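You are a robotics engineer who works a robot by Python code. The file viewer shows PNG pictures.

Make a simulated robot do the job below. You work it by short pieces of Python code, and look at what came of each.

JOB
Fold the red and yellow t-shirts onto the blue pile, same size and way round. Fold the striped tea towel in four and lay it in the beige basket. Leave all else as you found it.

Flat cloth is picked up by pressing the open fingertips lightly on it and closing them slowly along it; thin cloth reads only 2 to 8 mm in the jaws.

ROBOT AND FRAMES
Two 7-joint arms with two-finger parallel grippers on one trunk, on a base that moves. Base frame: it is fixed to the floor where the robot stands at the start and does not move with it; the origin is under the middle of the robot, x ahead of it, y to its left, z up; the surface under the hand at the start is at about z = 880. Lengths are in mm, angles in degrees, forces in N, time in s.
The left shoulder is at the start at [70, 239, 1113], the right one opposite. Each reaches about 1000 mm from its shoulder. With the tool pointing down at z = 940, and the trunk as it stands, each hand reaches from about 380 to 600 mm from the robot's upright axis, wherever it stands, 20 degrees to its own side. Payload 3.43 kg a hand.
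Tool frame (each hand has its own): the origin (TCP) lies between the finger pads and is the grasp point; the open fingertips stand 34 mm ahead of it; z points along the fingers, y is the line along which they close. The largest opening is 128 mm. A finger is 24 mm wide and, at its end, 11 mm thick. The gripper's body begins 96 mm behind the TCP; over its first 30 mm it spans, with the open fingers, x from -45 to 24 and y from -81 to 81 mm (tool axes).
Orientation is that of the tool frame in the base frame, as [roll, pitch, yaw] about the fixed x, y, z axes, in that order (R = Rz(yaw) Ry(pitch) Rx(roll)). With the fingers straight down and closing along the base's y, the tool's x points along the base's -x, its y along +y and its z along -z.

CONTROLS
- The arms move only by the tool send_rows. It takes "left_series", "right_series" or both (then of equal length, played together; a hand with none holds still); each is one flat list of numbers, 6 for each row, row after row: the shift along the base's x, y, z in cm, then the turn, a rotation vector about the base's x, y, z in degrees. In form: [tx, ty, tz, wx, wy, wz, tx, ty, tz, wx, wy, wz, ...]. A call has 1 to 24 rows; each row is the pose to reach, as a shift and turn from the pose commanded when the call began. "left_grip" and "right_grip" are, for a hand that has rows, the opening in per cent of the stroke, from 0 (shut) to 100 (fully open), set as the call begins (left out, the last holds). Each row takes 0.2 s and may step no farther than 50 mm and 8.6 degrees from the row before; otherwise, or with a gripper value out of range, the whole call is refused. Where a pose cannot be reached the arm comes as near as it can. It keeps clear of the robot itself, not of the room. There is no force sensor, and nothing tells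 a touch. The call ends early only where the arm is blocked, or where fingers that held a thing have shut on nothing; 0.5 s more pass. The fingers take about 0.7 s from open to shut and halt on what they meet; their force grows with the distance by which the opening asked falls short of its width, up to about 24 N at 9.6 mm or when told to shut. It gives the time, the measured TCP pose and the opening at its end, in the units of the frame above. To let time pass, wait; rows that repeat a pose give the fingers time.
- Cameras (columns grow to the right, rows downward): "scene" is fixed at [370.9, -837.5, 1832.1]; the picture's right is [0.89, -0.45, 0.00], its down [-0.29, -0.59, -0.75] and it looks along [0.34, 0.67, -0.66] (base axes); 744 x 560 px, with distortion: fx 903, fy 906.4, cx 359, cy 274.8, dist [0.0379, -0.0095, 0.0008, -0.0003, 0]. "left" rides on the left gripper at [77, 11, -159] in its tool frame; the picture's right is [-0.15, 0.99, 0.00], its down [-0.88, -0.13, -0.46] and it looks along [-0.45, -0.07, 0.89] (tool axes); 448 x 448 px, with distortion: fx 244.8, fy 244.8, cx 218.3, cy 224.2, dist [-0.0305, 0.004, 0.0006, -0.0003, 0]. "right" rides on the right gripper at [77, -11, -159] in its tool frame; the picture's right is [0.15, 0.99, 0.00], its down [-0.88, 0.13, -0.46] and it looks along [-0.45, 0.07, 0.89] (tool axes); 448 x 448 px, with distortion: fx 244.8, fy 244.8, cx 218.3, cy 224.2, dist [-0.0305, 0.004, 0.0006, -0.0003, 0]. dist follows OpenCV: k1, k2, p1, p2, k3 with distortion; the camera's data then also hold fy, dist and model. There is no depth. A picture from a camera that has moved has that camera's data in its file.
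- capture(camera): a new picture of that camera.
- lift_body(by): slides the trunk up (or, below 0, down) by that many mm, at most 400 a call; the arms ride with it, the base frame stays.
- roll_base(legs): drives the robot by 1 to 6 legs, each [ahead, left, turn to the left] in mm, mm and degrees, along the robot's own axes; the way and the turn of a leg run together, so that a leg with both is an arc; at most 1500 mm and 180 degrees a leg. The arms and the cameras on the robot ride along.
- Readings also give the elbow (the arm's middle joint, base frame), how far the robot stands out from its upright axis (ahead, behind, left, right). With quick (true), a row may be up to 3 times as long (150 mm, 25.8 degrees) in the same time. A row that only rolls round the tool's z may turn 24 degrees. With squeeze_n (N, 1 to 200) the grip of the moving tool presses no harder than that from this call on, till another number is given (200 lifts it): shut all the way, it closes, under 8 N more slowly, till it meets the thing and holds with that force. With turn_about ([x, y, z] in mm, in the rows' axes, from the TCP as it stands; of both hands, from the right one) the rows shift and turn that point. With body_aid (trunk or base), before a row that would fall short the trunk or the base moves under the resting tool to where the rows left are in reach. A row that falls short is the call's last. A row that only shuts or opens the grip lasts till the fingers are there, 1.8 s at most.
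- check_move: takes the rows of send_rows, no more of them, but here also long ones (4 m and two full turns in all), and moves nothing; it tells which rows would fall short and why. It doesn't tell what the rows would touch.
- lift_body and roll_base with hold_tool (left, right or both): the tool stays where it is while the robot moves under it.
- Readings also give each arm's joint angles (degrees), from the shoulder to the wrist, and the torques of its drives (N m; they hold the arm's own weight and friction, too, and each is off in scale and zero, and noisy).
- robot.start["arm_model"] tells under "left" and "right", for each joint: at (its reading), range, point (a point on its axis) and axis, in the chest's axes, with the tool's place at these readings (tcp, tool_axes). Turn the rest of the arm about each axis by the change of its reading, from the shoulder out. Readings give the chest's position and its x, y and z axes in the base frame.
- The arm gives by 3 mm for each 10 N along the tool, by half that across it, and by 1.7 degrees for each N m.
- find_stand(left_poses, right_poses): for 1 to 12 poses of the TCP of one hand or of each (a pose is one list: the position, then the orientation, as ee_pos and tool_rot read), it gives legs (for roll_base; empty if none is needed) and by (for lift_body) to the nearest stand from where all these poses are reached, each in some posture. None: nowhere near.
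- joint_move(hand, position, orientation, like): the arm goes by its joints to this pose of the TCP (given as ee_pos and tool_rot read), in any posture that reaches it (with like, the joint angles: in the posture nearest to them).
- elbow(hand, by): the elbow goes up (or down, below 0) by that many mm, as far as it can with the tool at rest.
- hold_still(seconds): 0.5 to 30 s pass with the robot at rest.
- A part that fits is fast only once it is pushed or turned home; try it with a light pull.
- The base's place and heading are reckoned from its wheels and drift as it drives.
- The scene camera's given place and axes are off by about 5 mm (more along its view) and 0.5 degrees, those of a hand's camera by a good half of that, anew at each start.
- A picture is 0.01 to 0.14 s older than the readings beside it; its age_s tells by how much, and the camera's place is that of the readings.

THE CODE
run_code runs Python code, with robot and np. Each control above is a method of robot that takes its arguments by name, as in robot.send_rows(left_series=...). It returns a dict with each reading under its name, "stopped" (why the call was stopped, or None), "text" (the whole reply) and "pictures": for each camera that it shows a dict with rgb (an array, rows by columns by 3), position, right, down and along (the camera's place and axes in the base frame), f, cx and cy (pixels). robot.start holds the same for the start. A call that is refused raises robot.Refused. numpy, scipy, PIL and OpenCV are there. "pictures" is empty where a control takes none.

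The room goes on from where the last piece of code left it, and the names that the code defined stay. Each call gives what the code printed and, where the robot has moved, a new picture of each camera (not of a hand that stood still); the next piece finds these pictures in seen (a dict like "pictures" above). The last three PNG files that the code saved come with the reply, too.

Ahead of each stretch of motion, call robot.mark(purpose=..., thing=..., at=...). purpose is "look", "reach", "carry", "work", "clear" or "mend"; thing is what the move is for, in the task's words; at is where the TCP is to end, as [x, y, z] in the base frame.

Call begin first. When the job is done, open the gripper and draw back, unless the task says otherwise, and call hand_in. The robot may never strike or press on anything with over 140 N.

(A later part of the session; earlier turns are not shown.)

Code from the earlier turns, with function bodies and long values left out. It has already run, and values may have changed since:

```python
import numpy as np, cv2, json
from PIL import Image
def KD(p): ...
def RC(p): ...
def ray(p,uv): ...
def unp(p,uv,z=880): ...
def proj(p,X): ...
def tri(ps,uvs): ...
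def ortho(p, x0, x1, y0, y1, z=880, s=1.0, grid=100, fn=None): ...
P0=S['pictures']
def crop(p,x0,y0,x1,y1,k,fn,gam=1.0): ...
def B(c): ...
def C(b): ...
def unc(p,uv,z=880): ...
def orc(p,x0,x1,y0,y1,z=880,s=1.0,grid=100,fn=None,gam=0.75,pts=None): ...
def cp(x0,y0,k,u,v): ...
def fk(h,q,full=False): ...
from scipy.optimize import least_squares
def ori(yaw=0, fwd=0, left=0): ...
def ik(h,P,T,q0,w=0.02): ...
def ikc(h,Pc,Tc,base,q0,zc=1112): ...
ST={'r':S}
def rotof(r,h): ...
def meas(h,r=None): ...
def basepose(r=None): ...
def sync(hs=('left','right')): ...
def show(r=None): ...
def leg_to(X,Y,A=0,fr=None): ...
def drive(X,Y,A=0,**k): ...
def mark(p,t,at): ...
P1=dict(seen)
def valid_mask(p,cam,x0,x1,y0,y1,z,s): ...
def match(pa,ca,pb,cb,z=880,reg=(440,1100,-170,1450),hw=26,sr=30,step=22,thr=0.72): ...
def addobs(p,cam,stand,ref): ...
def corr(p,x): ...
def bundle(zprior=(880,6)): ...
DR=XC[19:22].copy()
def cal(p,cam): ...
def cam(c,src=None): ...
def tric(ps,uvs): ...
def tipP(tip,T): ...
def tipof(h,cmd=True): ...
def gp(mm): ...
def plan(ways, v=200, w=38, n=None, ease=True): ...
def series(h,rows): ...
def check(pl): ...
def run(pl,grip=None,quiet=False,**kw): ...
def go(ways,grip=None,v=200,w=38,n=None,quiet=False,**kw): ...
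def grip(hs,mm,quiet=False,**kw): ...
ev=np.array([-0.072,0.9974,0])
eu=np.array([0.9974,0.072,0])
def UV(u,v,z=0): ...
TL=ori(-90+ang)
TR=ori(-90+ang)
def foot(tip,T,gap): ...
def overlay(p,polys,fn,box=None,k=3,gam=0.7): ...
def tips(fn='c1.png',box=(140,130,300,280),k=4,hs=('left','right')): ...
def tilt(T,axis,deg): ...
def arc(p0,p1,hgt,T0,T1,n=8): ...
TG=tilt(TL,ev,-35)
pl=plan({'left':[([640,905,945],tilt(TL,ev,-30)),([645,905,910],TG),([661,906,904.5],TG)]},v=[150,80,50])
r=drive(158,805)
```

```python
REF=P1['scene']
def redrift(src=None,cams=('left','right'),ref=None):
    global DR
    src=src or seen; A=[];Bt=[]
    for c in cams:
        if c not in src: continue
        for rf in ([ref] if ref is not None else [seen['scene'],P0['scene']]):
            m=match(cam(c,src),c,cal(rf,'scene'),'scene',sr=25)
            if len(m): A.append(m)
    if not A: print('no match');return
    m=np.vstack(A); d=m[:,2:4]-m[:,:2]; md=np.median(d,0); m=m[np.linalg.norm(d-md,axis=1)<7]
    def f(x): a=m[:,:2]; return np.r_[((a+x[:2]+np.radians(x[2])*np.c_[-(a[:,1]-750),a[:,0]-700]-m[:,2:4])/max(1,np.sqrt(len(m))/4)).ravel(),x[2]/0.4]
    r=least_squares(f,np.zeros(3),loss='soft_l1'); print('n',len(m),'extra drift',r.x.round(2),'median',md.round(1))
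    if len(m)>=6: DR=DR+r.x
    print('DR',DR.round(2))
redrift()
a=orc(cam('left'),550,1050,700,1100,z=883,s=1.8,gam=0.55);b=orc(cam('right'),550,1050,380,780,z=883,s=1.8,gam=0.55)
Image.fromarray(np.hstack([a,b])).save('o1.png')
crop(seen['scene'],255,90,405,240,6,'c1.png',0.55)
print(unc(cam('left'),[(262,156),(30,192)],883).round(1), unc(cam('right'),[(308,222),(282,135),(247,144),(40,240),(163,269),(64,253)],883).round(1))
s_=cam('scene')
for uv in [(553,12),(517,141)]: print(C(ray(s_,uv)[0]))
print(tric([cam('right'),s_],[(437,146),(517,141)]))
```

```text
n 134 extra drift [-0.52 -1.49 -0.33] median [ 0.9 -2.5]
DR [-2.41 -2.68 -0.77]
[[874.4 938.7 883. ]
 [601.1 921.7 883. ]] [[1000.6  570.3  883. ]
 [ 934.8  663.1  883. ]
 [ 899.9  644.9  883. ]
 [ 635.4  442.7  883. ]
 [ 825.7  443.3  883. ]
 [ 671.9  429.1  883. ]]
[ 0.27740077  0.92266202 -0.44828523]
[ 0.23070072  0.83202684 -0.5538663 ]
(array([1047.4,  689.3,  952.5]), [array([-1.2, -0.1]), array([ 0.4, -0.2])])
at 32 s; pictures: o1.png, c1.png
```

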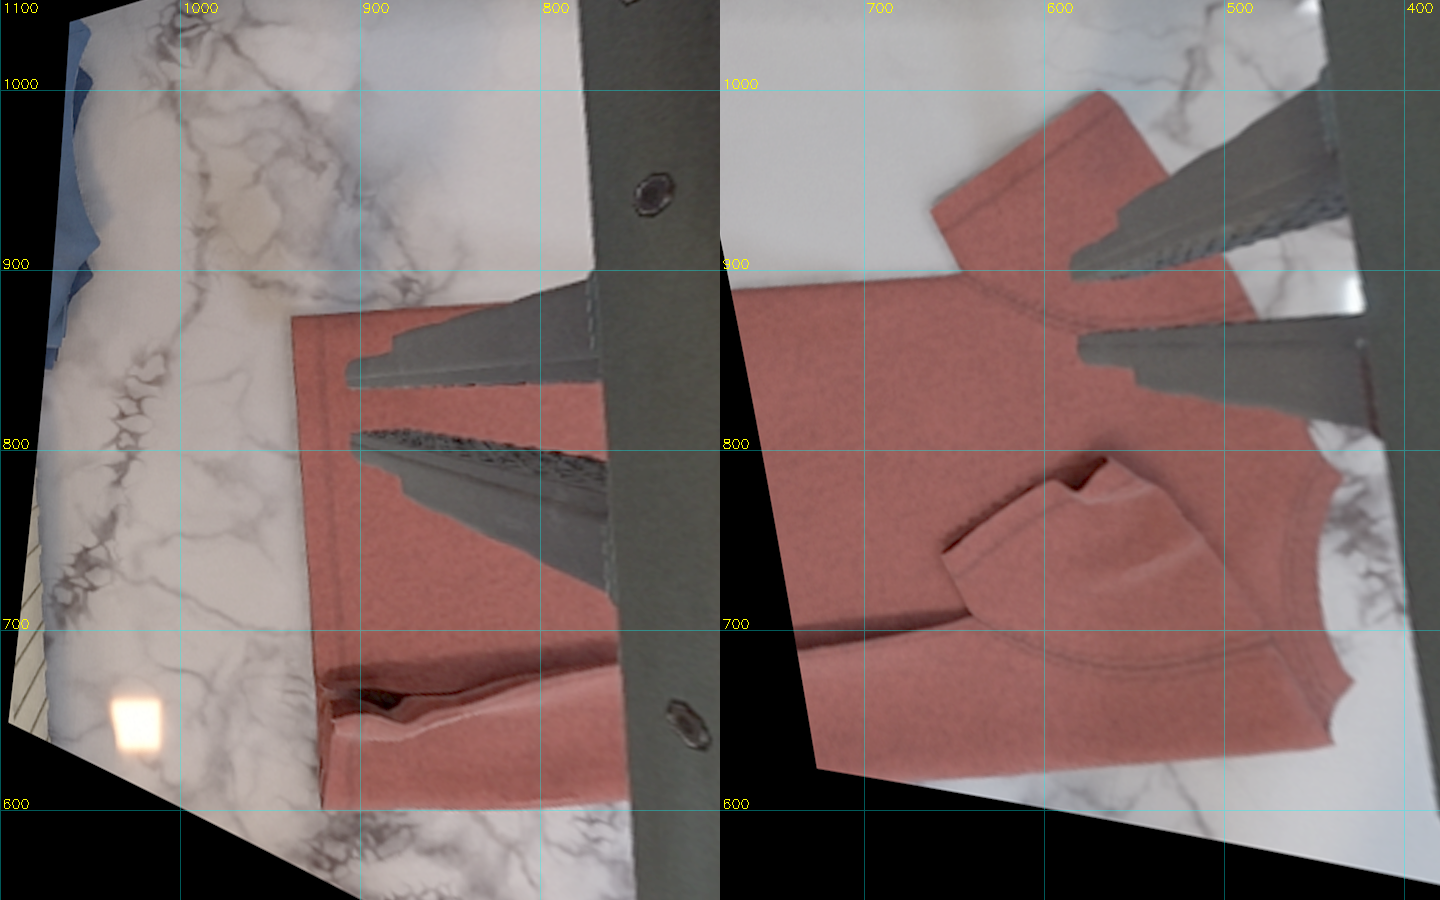

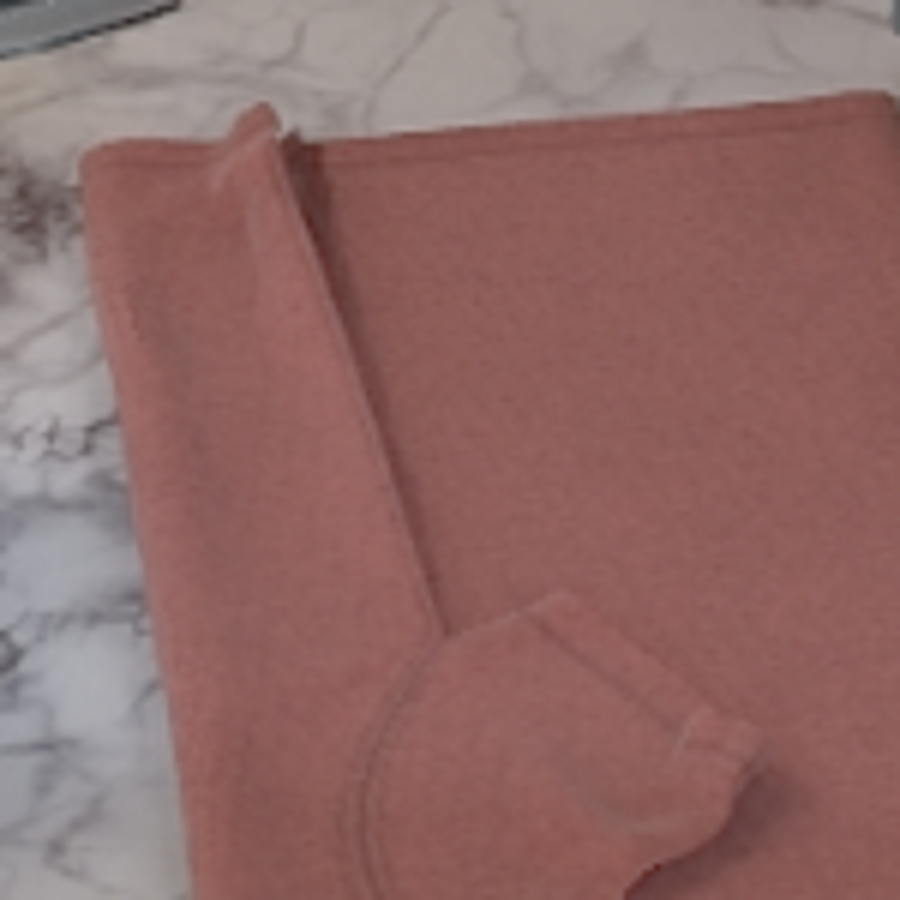

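```python
O=np.array([728.5,431,0])
gL=UV(161,480); gR=UV(250,119)
TRf=tilt(TR,eu,9); print(gL,gR,TRf[:,2])
pl=plan({'left':[(gL+[0,0,25],TL),(gL+[0,0,8],TL)],'right':[(gR+[0,-3,25],TRf),(gR+[0,0,9],TRf)]},v=[130,60])
r=check(pl)
if 'every row' in r['text']: r=run(pl,grip=28)
```

```text
[854.5214 921.344  880.    ] [969.282  567.6906 880.    ] [-0.01126333  0.15602846 -0.98768834]
every row is in reach
t 34.3 stopped None base [158.4 811.9  -0.1] chest z 1112.9
  left [854.7 922.  921.8] zdir [ 0.  0. -1.] ydir [1.   0.07 0.  ] gap 28.2 q [106, 21, -109, 79, 107, -80, -32] err [ 0.2  0.7 -0.2]
  right [969.5 563.  923.1] zdir [-0.01  0.15 -0.99] ydir [ 1.    0.07 -0.  ] gap 27.9 q [101, 20, -114, 40, -60, 83, -78] err [-0.1  0.6  0.5]
at 34 s; pictures: scene, right, left
```

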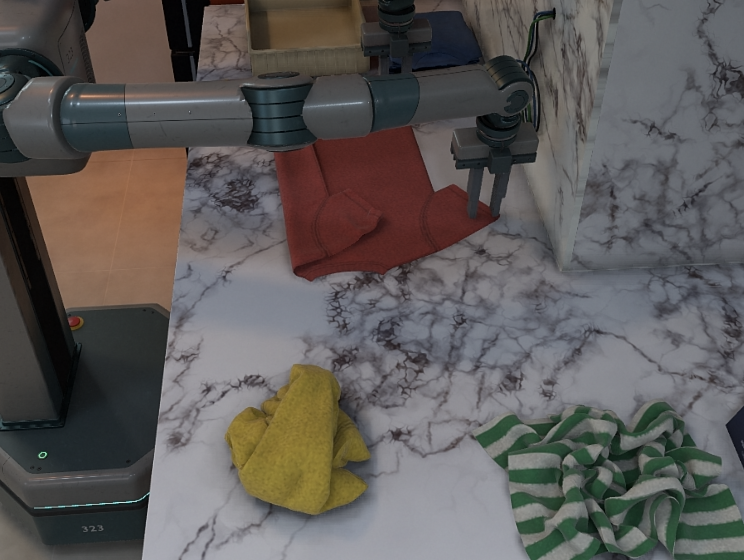

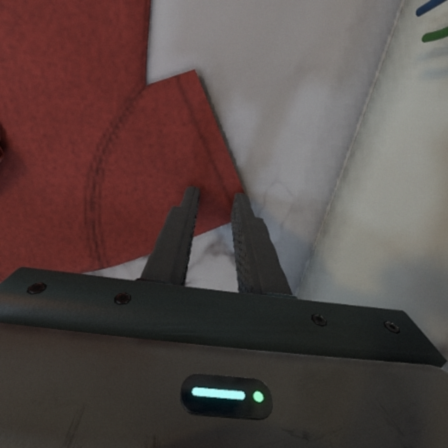

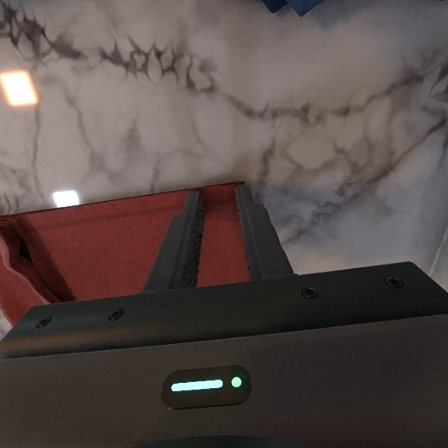

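```python
r=go({'left':[(gL+[0,0,0.3],TL)],'right':[(gR+[0,0,1.6],TRf)]},n=2,quiet=True)
r=grip(['left','right'],0,squeeze_n=12)
```

```text
t 37.0 stopped None base [158.4 811.9  -0.1] chest z 1112.9
  left [855.2 921.7 916.5] zdir [-0.  0. -1.] ydir [1.   0.07 0.  ] gap 2.6 q [105, 21, -109, 79, 106, -79, -32] err [0.6 0.4 2.2]
  right [969.  563.6 917.2] zdir [-0.01  0.15 -0.99] ydir [1.   0.07 0.  ] gap 1.9 q [100, 20, -114, 40, -60, 82, -78] err [-0.7  1.2  2. ]
at 37 s; pictures: scene, right, left
```

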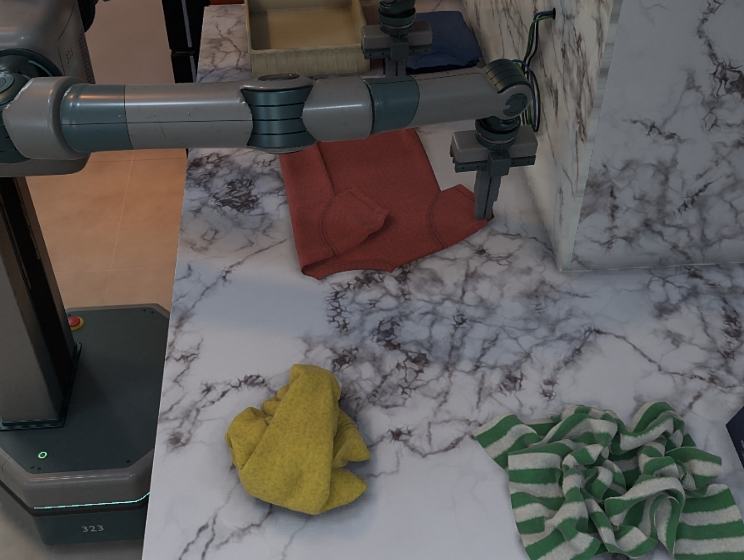

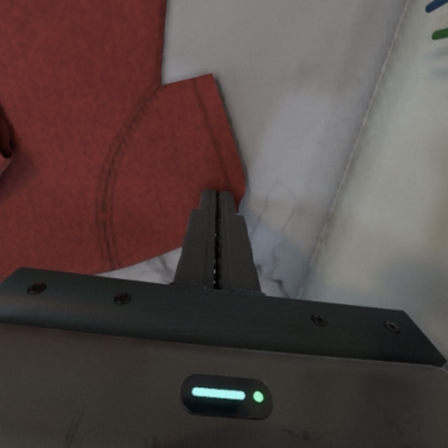

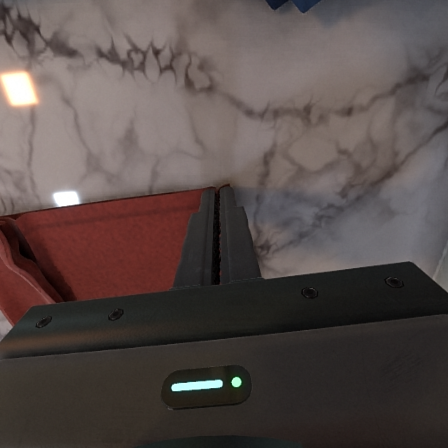

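```python
tips(box=(170,150,270,300),k=7)
crop(seen['scene'],420,160,540,260,8,'c2.png',0.6)
orc(cam('scene'),500,1100,300,850,z=883,s=1.6,fn='o1.png');
```

```text
at 37 s; pictures: c1.png, c2.png, o1.png
```

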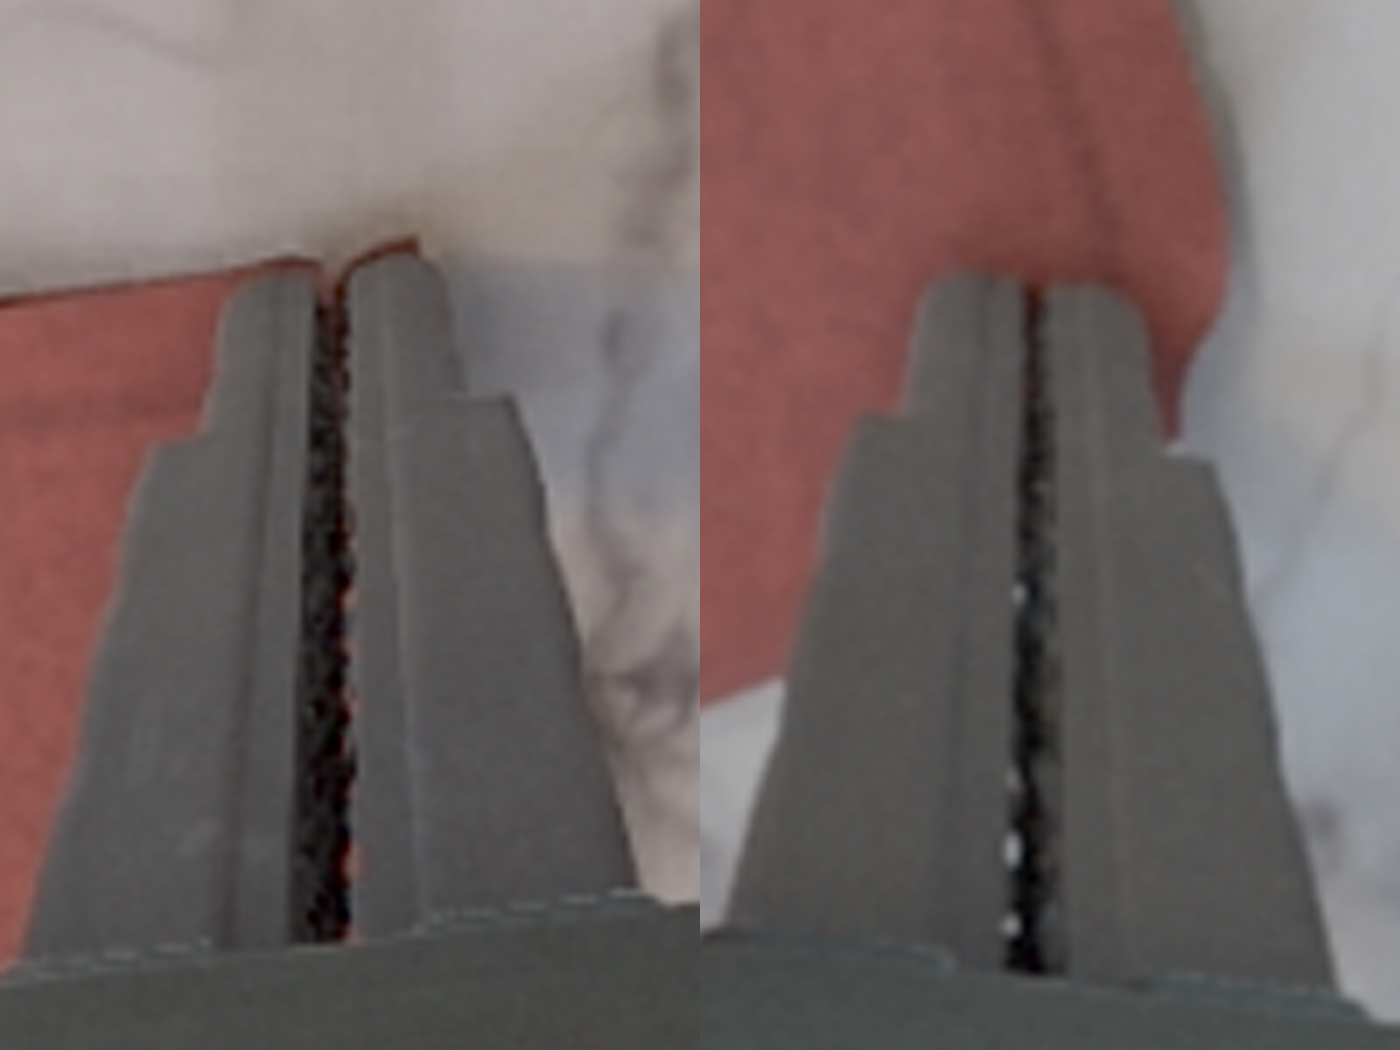

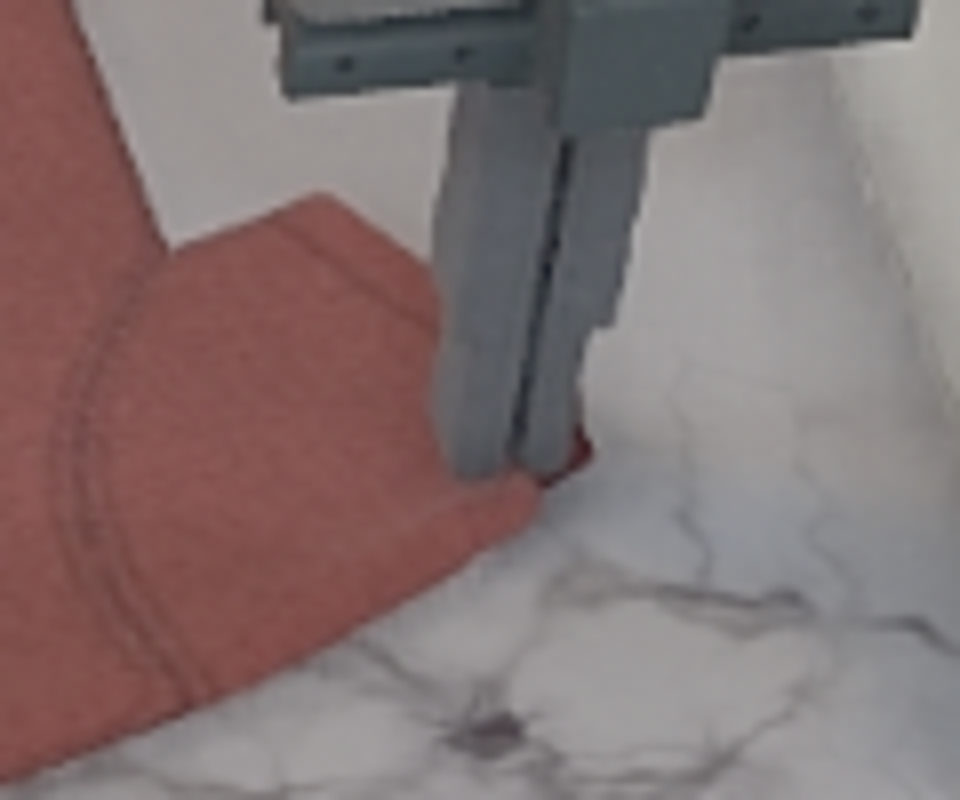

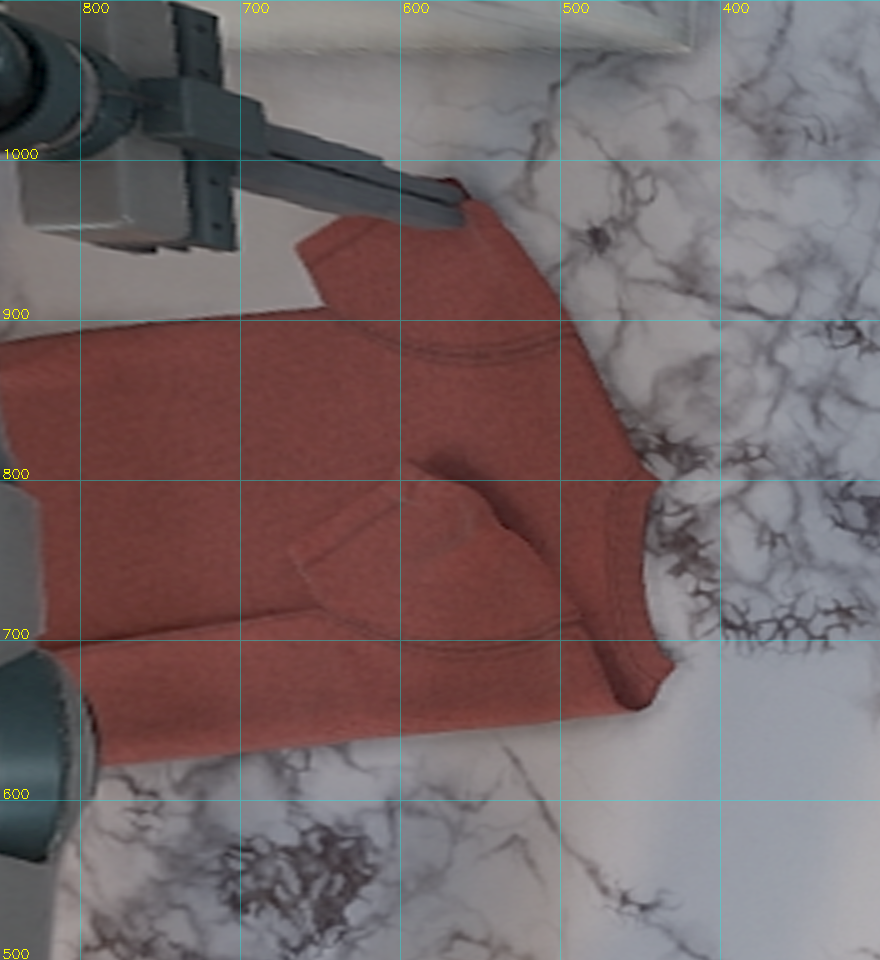

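```python
pL0=tipof('left')+[0,0,3];pR0=tipof('right')+[0,0,3]
pL1=UV(66,480,13); pR1=UV(-19,119,22)
TL1=tilt(TL,ev,-48); TR1=tilt(TR,ev,-40)
pl=plan({'left':arc(pL0,pL1,38,TL,TL1),'right':arc(pR0,pR1,116,TRf,TR1)},v=130)
r=check(pl)
mark('work','red t-shirt',tipP(pR1,TR1))
if 'every row' in r['text']: r=run(pl,squeeze_n=200)
```

```text
right hand would fall short: row 15, 16 (row 15: joint 4 at its end (1 is at the shoulder); short by 5.0 mm and 1.0 degrees; the last pose is in reach with the trunk moved by -100.0 mm; with body_aid the robot looks for a place from which the rows are in reach)
at 37 s; pictures: scene
```

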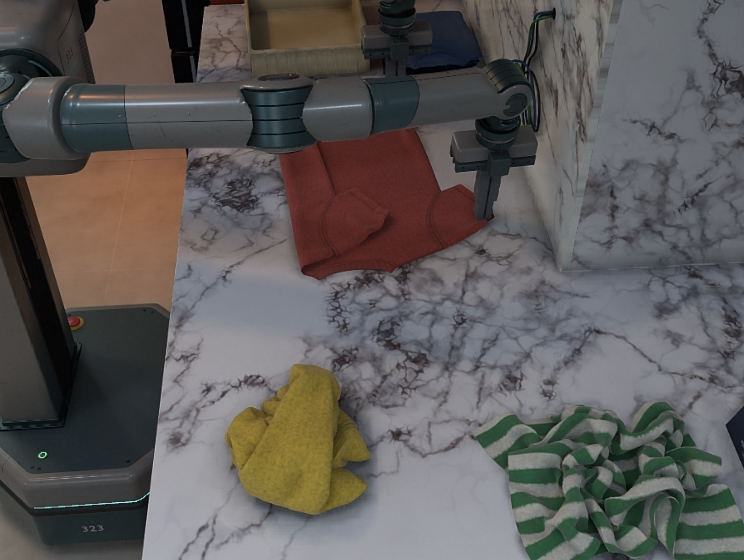

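```python
TR1=tilt(TR,ev,-22)
pl=plan({'left':arc(pL0,pL1,38,TL,TL1),'right':arc(pR0,pR1,116,TRf,TR1)},v=130)
r=check(pl)
mark('work','red t-shirt',tipP(pR1,TR1))
if 'every row' in r['text']: r=run(pl,squeeze_n=200)
```

```text
every row is in reach
t 41.4 stopped None base [158.4 811.9  -0.1] chest z 1112.6
  left [735.  912.8 916.5] zdir [ 0.74  0.06 -0.67] ydir [0.67 0.05 0.74] gap 2.3 q [111, 23, -121, 135, 44, -85, 36] err [0.4 0.1 0.7]
  right [688.  548.3 934.1] zdir [ 0.37  0.03 -0.93] ydir [0.93 0.07 0.37] gap 1.6 q [123, 53, -124, 133, -102, 66, -13] err [-0.3  0.9  0.6]
at 41 s; pictures: scene, right, left
```

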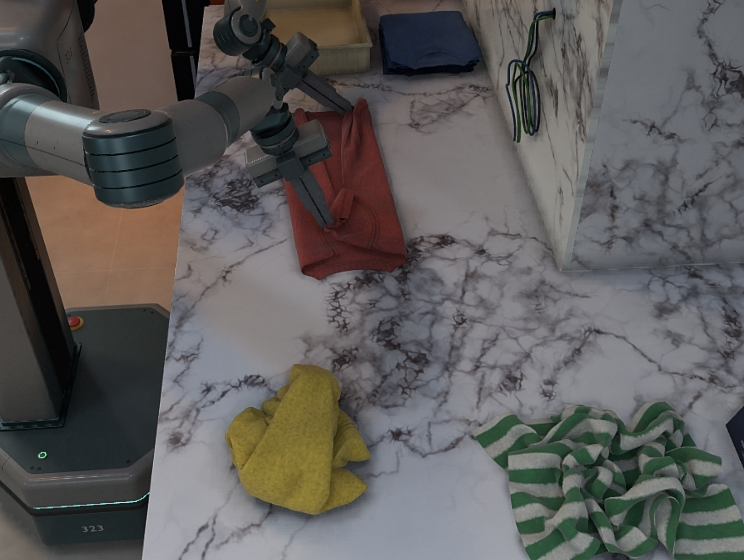

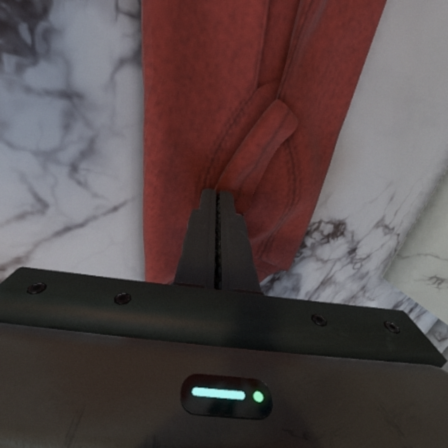

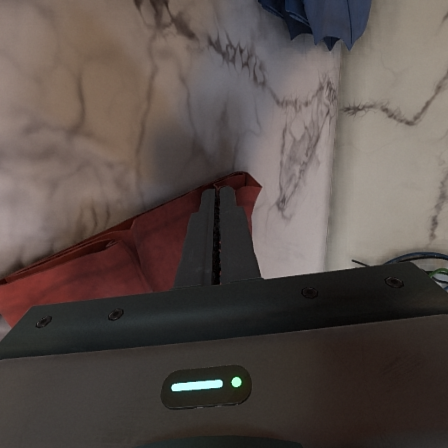

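```python
crop(seen['scene'],270,85,430,290,6,'c1.png',0.55)
crop(seen['right'],120,0,400,290,4,'c2.png',0.55)
orc(cam('scene'),500,1000,350,1050,z=886,s=1.8,fn='o1.png',gam=.55);
```

```text
at 41 s; pictures: c1.png, c2.png, o1.png
```

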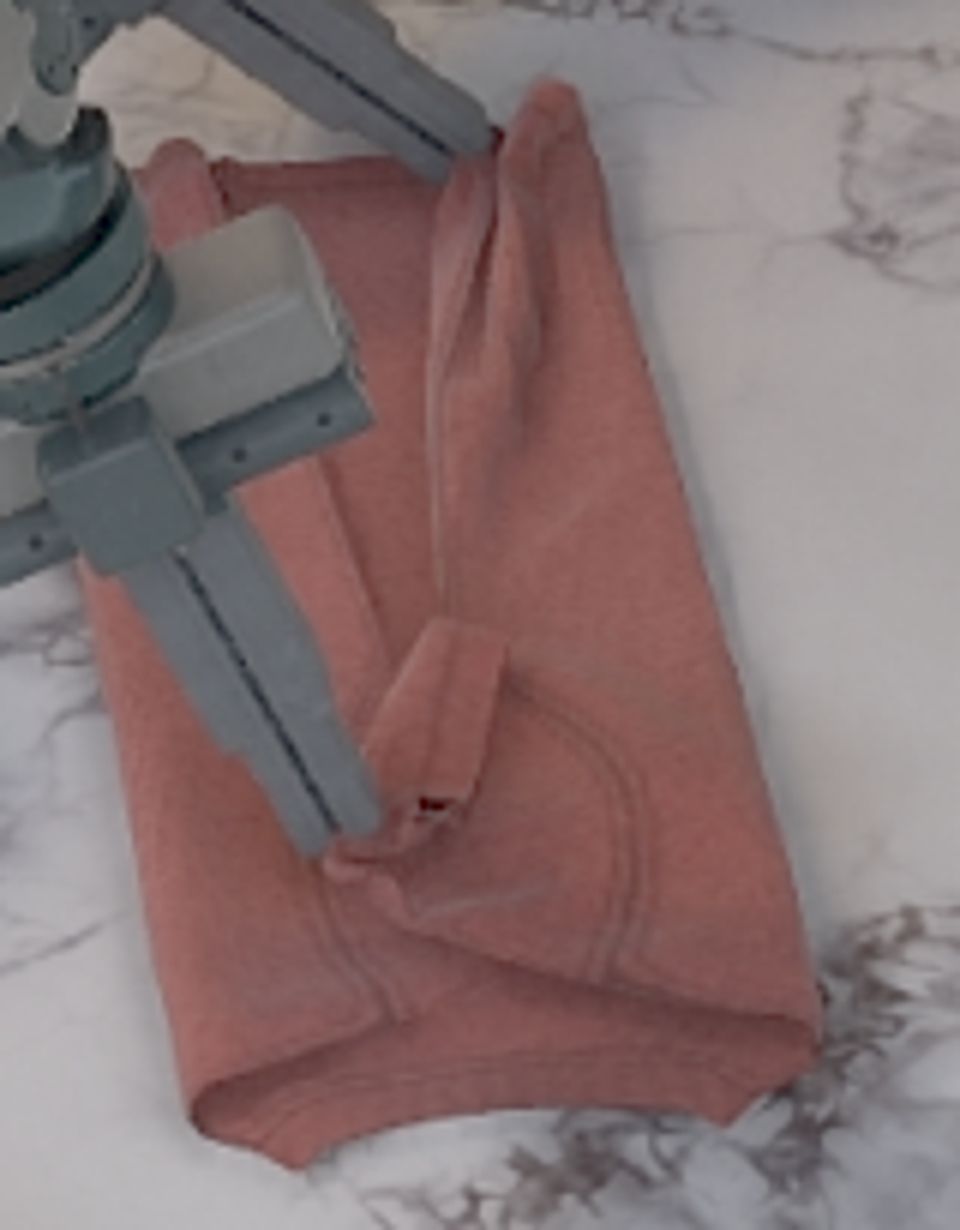

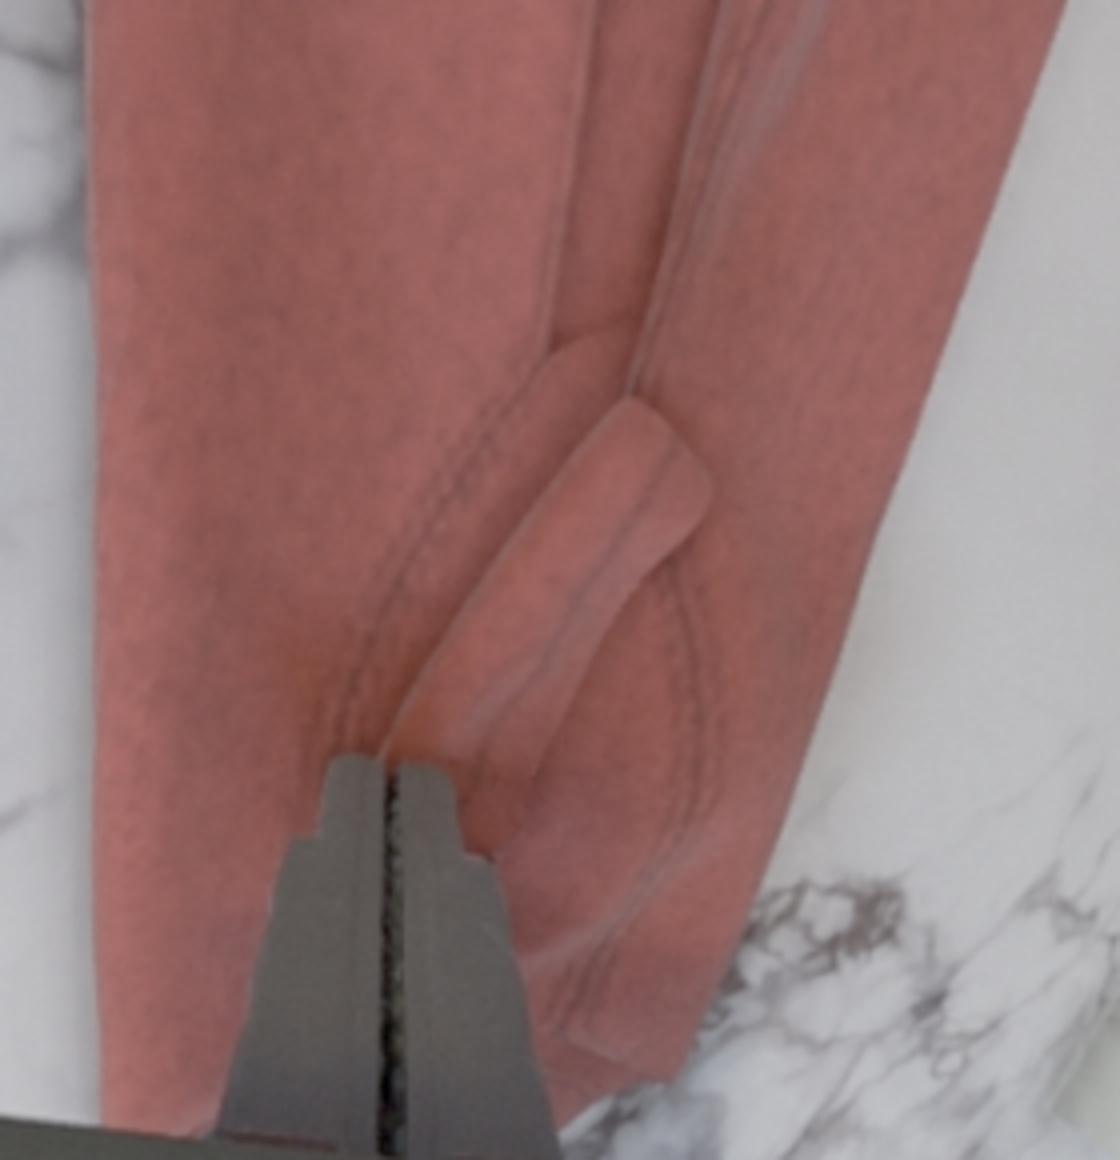

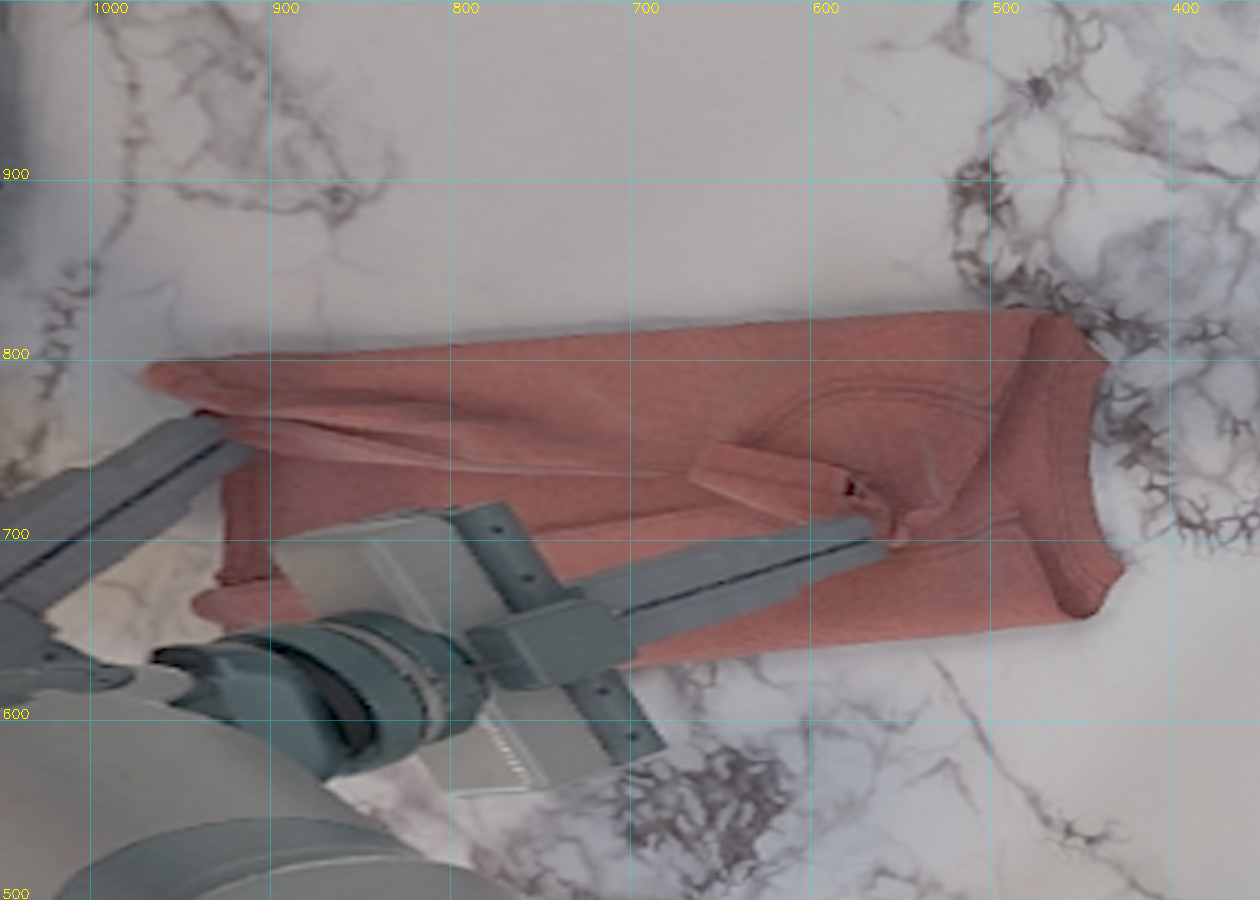

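```python
mark('clear','red t-shirt',(700,600,1030))
pl=plan({'left':[(tipof('left')+[-16,-1,16],TL1),(tipof('left')+[-26,5,55],tilt(TL,ev,-32)),([770,950,1000],tilt(TL,ev,-5))],
         'right':[(tipof('right')+[-12,0,18],TR1),(tipof('right')+[-18,0,55],tilt(TR,ev,-12)),([680,610,1010],ori(-62,5))]},v=[70,140,200])
r=check(pl)
if 'every row' in r['text']: r=run(pl,grip=18)
```

```text
every row is in reach
t 43.6 stopped None base [158.4 811.9  -0.1] chest z 1112.0
  left [ 767.6  950.3 1034. ] zdir [ 0.08  0.   -1.  ] ydir [0.99 0.07 0.08] gap 18.3 q [120, 30, -109, 100, 110, -81, -21] err [0.5 0.5 0.1]
  right [ 676.5  611.2 1044.8] zdir [ 0.09  0.   -1.  ] ydir [0.88 0.47 0.08] gap 17.6 q [130, 41, -114, 118, -67, 79, -49] err [-0.6  1.2  0.9]
at 44 s; pictures: scene, right, left
```

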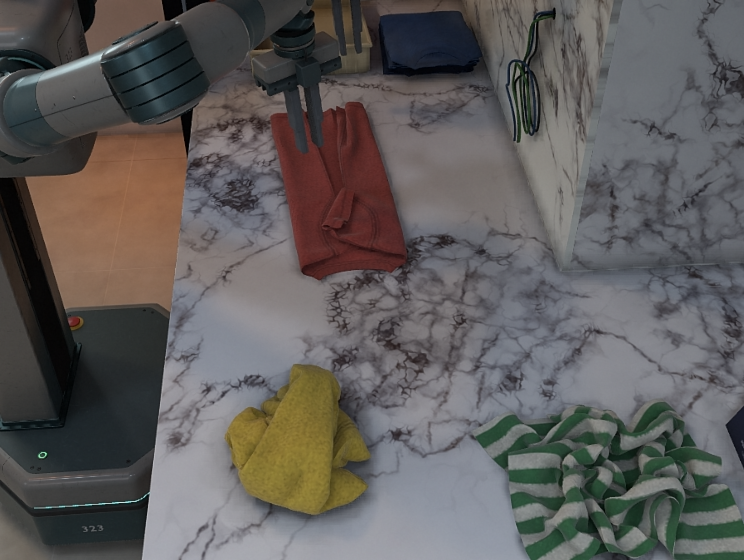

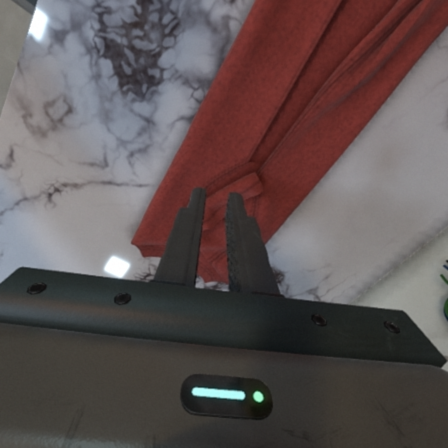

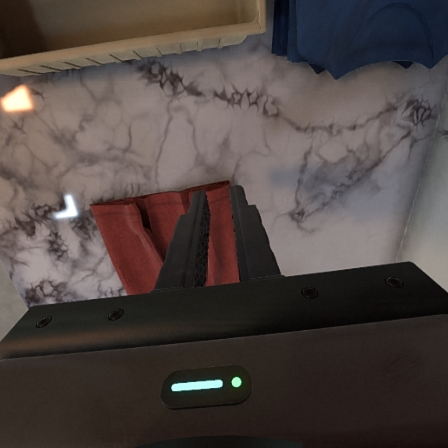

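```python
a=orc(cam('left'),550,900,750,1050,z=886,s=2,gam=0.55);b=orc(cam('right'),550,900,380,850,z=886,s=2,gam=0.55)
Image.fromarray(np.hstack([a,b])).save('o1.png')
crop(seen['scene'],260,85,430,290,6,'c1.png',0.55)
crop(seen['left'],70,160,260,300,6,'c2.png',0.55)
print(unc(cam('left'),[(91,205),(229,181)],884).round(1))
```

```text
[[606.9 919.9 884. ]
 [790.  933.1 884. ]]
at 44 s; pictures: o1.png, c1.png, c2.png
```

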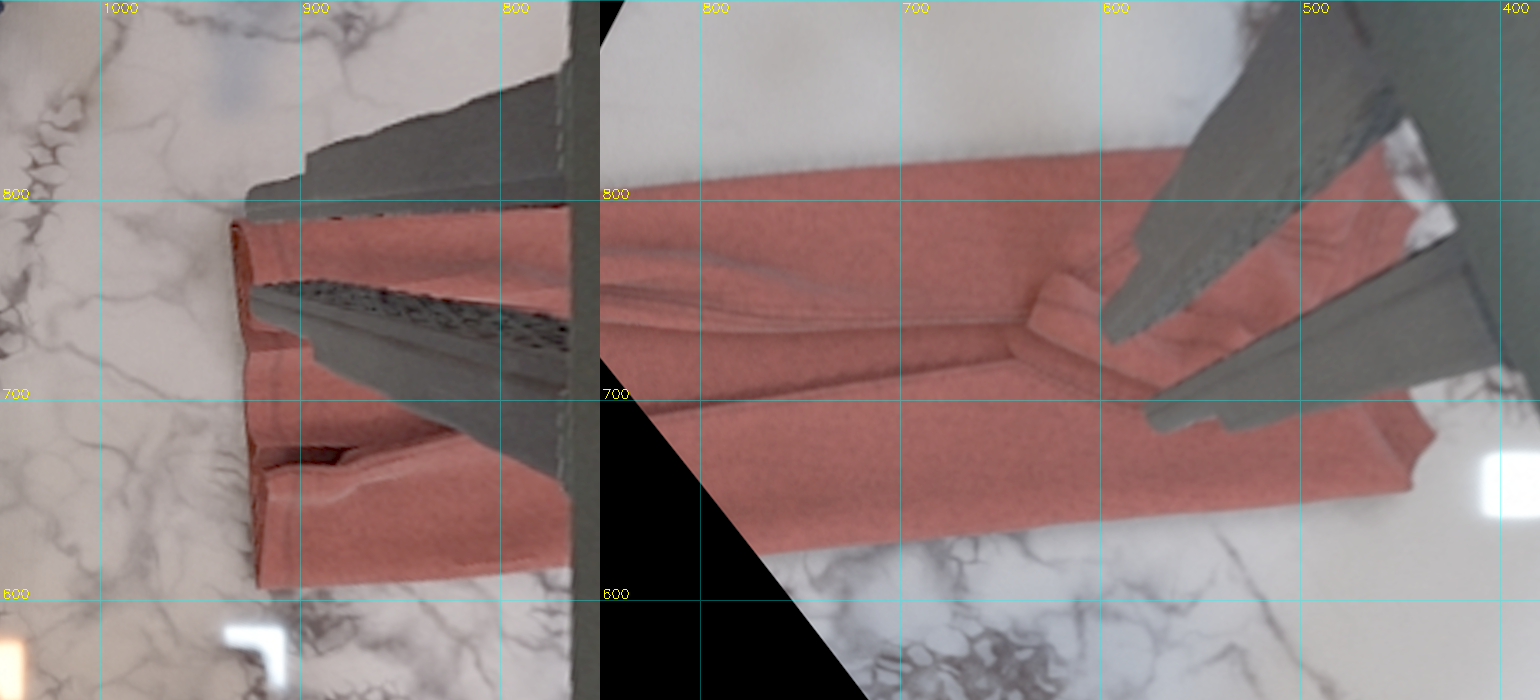

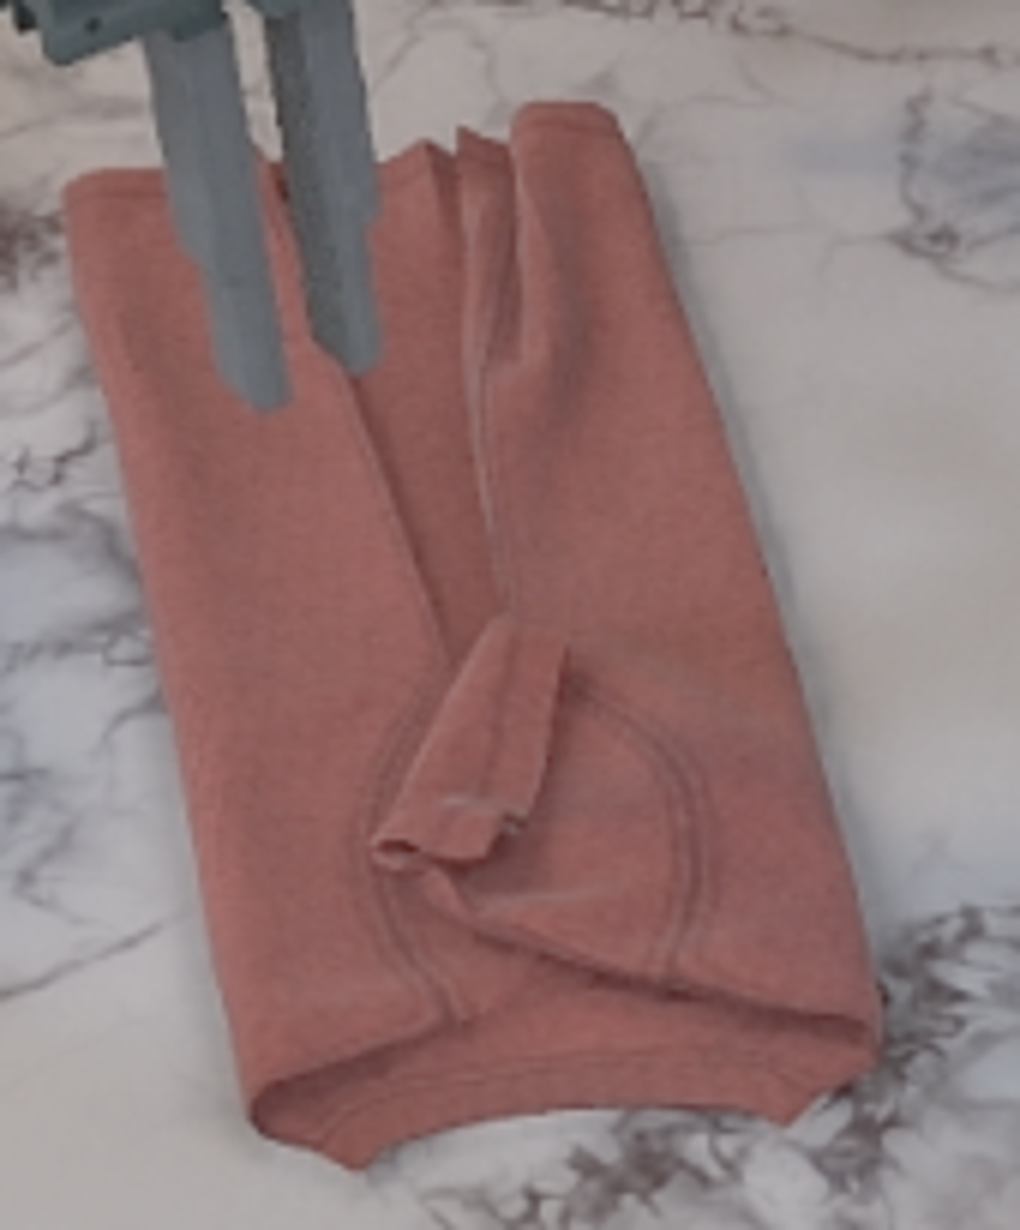

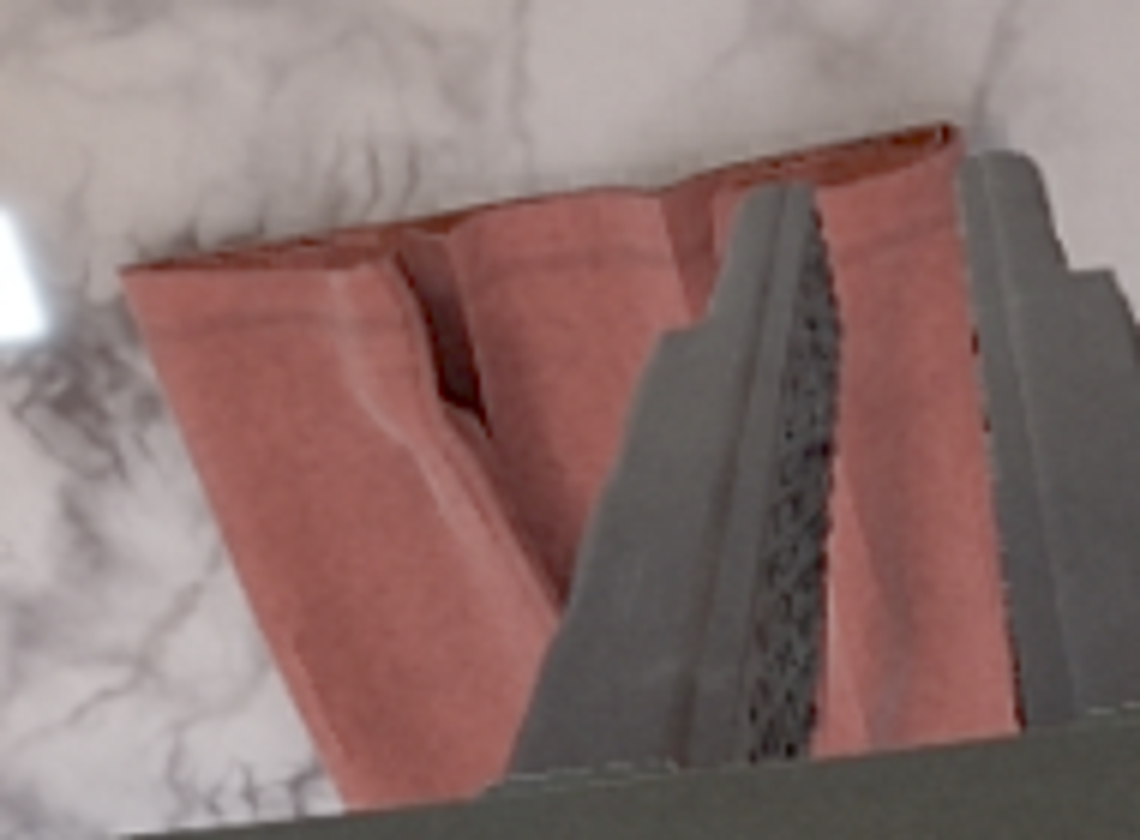

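```python
ev=np.array([-0.088,0.9961,0]); eu=np.array([0.9961,0.088,0]); ang=5.0
O=np.array([742,432,0.])
for p in [(607,920),(790,933),(655,445),(828,455)]: d=np.r_[p,0]-O; print(d@eu,d@ev)
base=(135,620,0)
qL=ST['r']['left_joint angles'];qR=ST['r']['right_joint angles']
def dTL(f,l): return tilt(tilt(ori(-180+ang),ev,-f),eu,l)
def dTR(f,l): return tilt(tilt(ori(ang),ev,-f),eu,l)
for h,q,tip,T in [('left',qL,UV(70,476,3),dTL(0,0)),('left',qL,UV(70,270,200),dTL(8,15)),('left',qL,UV(70,70,25),dTL(15,28)),('right',qR,UV(-70,476,3),dTR(15,0)),('right',qR,UV(-70,270,200),dTR(22,15)),('right',qR,UV(-70,70,25),dTR(28,28))]:
    x=ikc(h,tipP(tip,T),T,base,q); print(h,tip.round(0),x[0].round(0),round(x[1],1),round(x[2],1))
mark('reach','red t-shirt',UV(70,476,37))
r=drive(135,620,hold_tool='both')
```

```text
-91.5295 497.97679999999997
91.90079999999999 494.8221
-85.5167 20.6053
87.6886 15.3423
left [770. 912. 883.] [ 107.   44. -110.   95.  102.  -81. -127.] 0.0 0.0
left [ 788.  707. 1080.] [ 120.   12. -103.   78.  107. -101. -115.] 0.0 0.0
left [806. 508. 905.] [  94.  -20.  -93.   49.   72. -111. -114.] 0.4 0.1
right [630. 900. 883.] [100. -20. -95.  82. -95.  85. -83.] 0.1 0.0
right [ 649.  695. 1080.] [128.  17. -98. 115. -79.  65. -83.] 0.0 0.0
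right [666. 496. 905.] [ 111.   53. -115.  138. -118.   46.  -81.] 0.0 0.0
t 48.3 stopped None base [135.3 618.7   0.4] chest z 1112.1
  left [ 769.5  951.8 1033.4] zdir [ 0.09  0.   -1.  ] ydir [0.99 0.08 0.09] gap 18.3 q [121, 48, -112, 95, 106, -86, -42] err [0. 0. 0.]
  right [ 678.1  612.1 1044.2] zdir [ 0.09  0.   -1.  ] ydir [0.88 0.47 0.08] gap 17.6 q [125, 16, -109, 103, -63, 75, -39] err [0. 0. 0.]
at 48 s; pictures: scene
```

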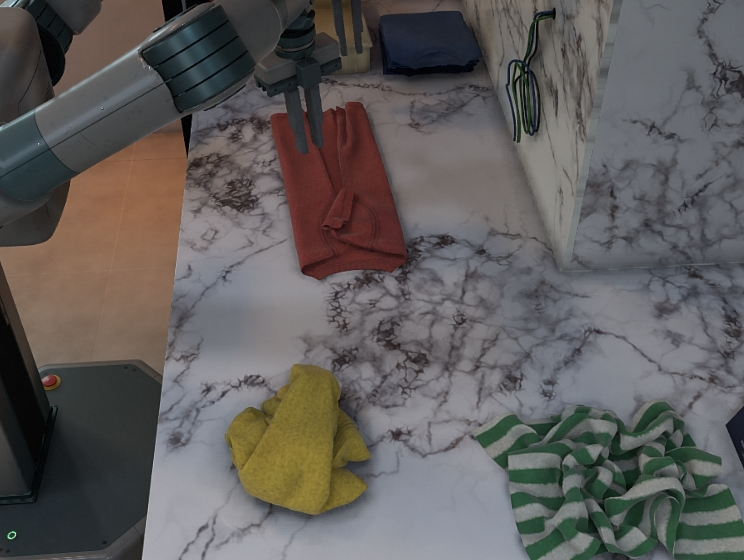

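```python
gL=UV(70,470); gR=UV(-70,472)
TLs=dTL(0,0);TRs=dTR(15,0)
pl=plan({'left':[(gL+[0,0,45],TLs)],'right':[(gR+[-5,0,45],TRs)]},v=200)
r=check(pl)
eL=UV(68,76,26); eR=UV(-68,76,26); TLe=dTL(14,24); TRe=dTR(27,28)
full={'left':[(gL+[0,0,45],TLs),(gL+[0,0,3],TLs)]+arc(gL+[0,0,3],eL,170,TLs,TLe),'right':[(gR+[-5,0,45],TRs),(gR+[0,0,5],TRs)]+arc(gR+[0,0,5],eR,170,TRs,TRe)}
r=check({h:[(tipP(p,T),T) for p,T in full[h]] for h in full})
```

```text
every row is in reach
every row is in reach
at 48 s; pictures: scene
```

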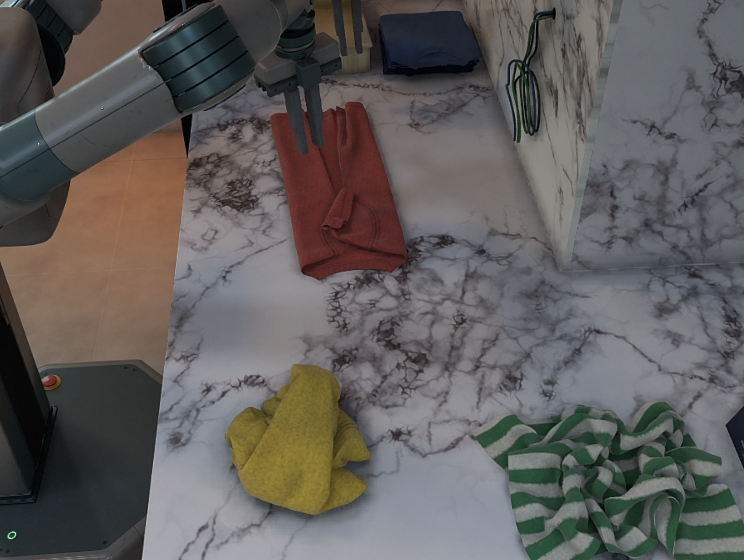

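```python
r=run(pl,grip=34)
```

```text
t 52.0 stopped None base [135.3 618.8   0.4] chest z 1111.7
  left [770.5 905.2 959.5] zdir [ 0. -0. -1.] ydir [ 0.09 -1.    0.  ] gap 34.3 q [109, 44, -106, 95, 103, -86, -126] err [ 0.1 -1.2  0.5]
  right [616.7 893.4 957.4] zdir [ 0.25  0.03 -0.97] ydir [-0.09  1.    0.  ] gap 33.5 q [116, -20, -103, 84, -78, 73, -84] err [-0.3 -1.8 -0.4]
at 52 s; pictures: scene, right, left
```

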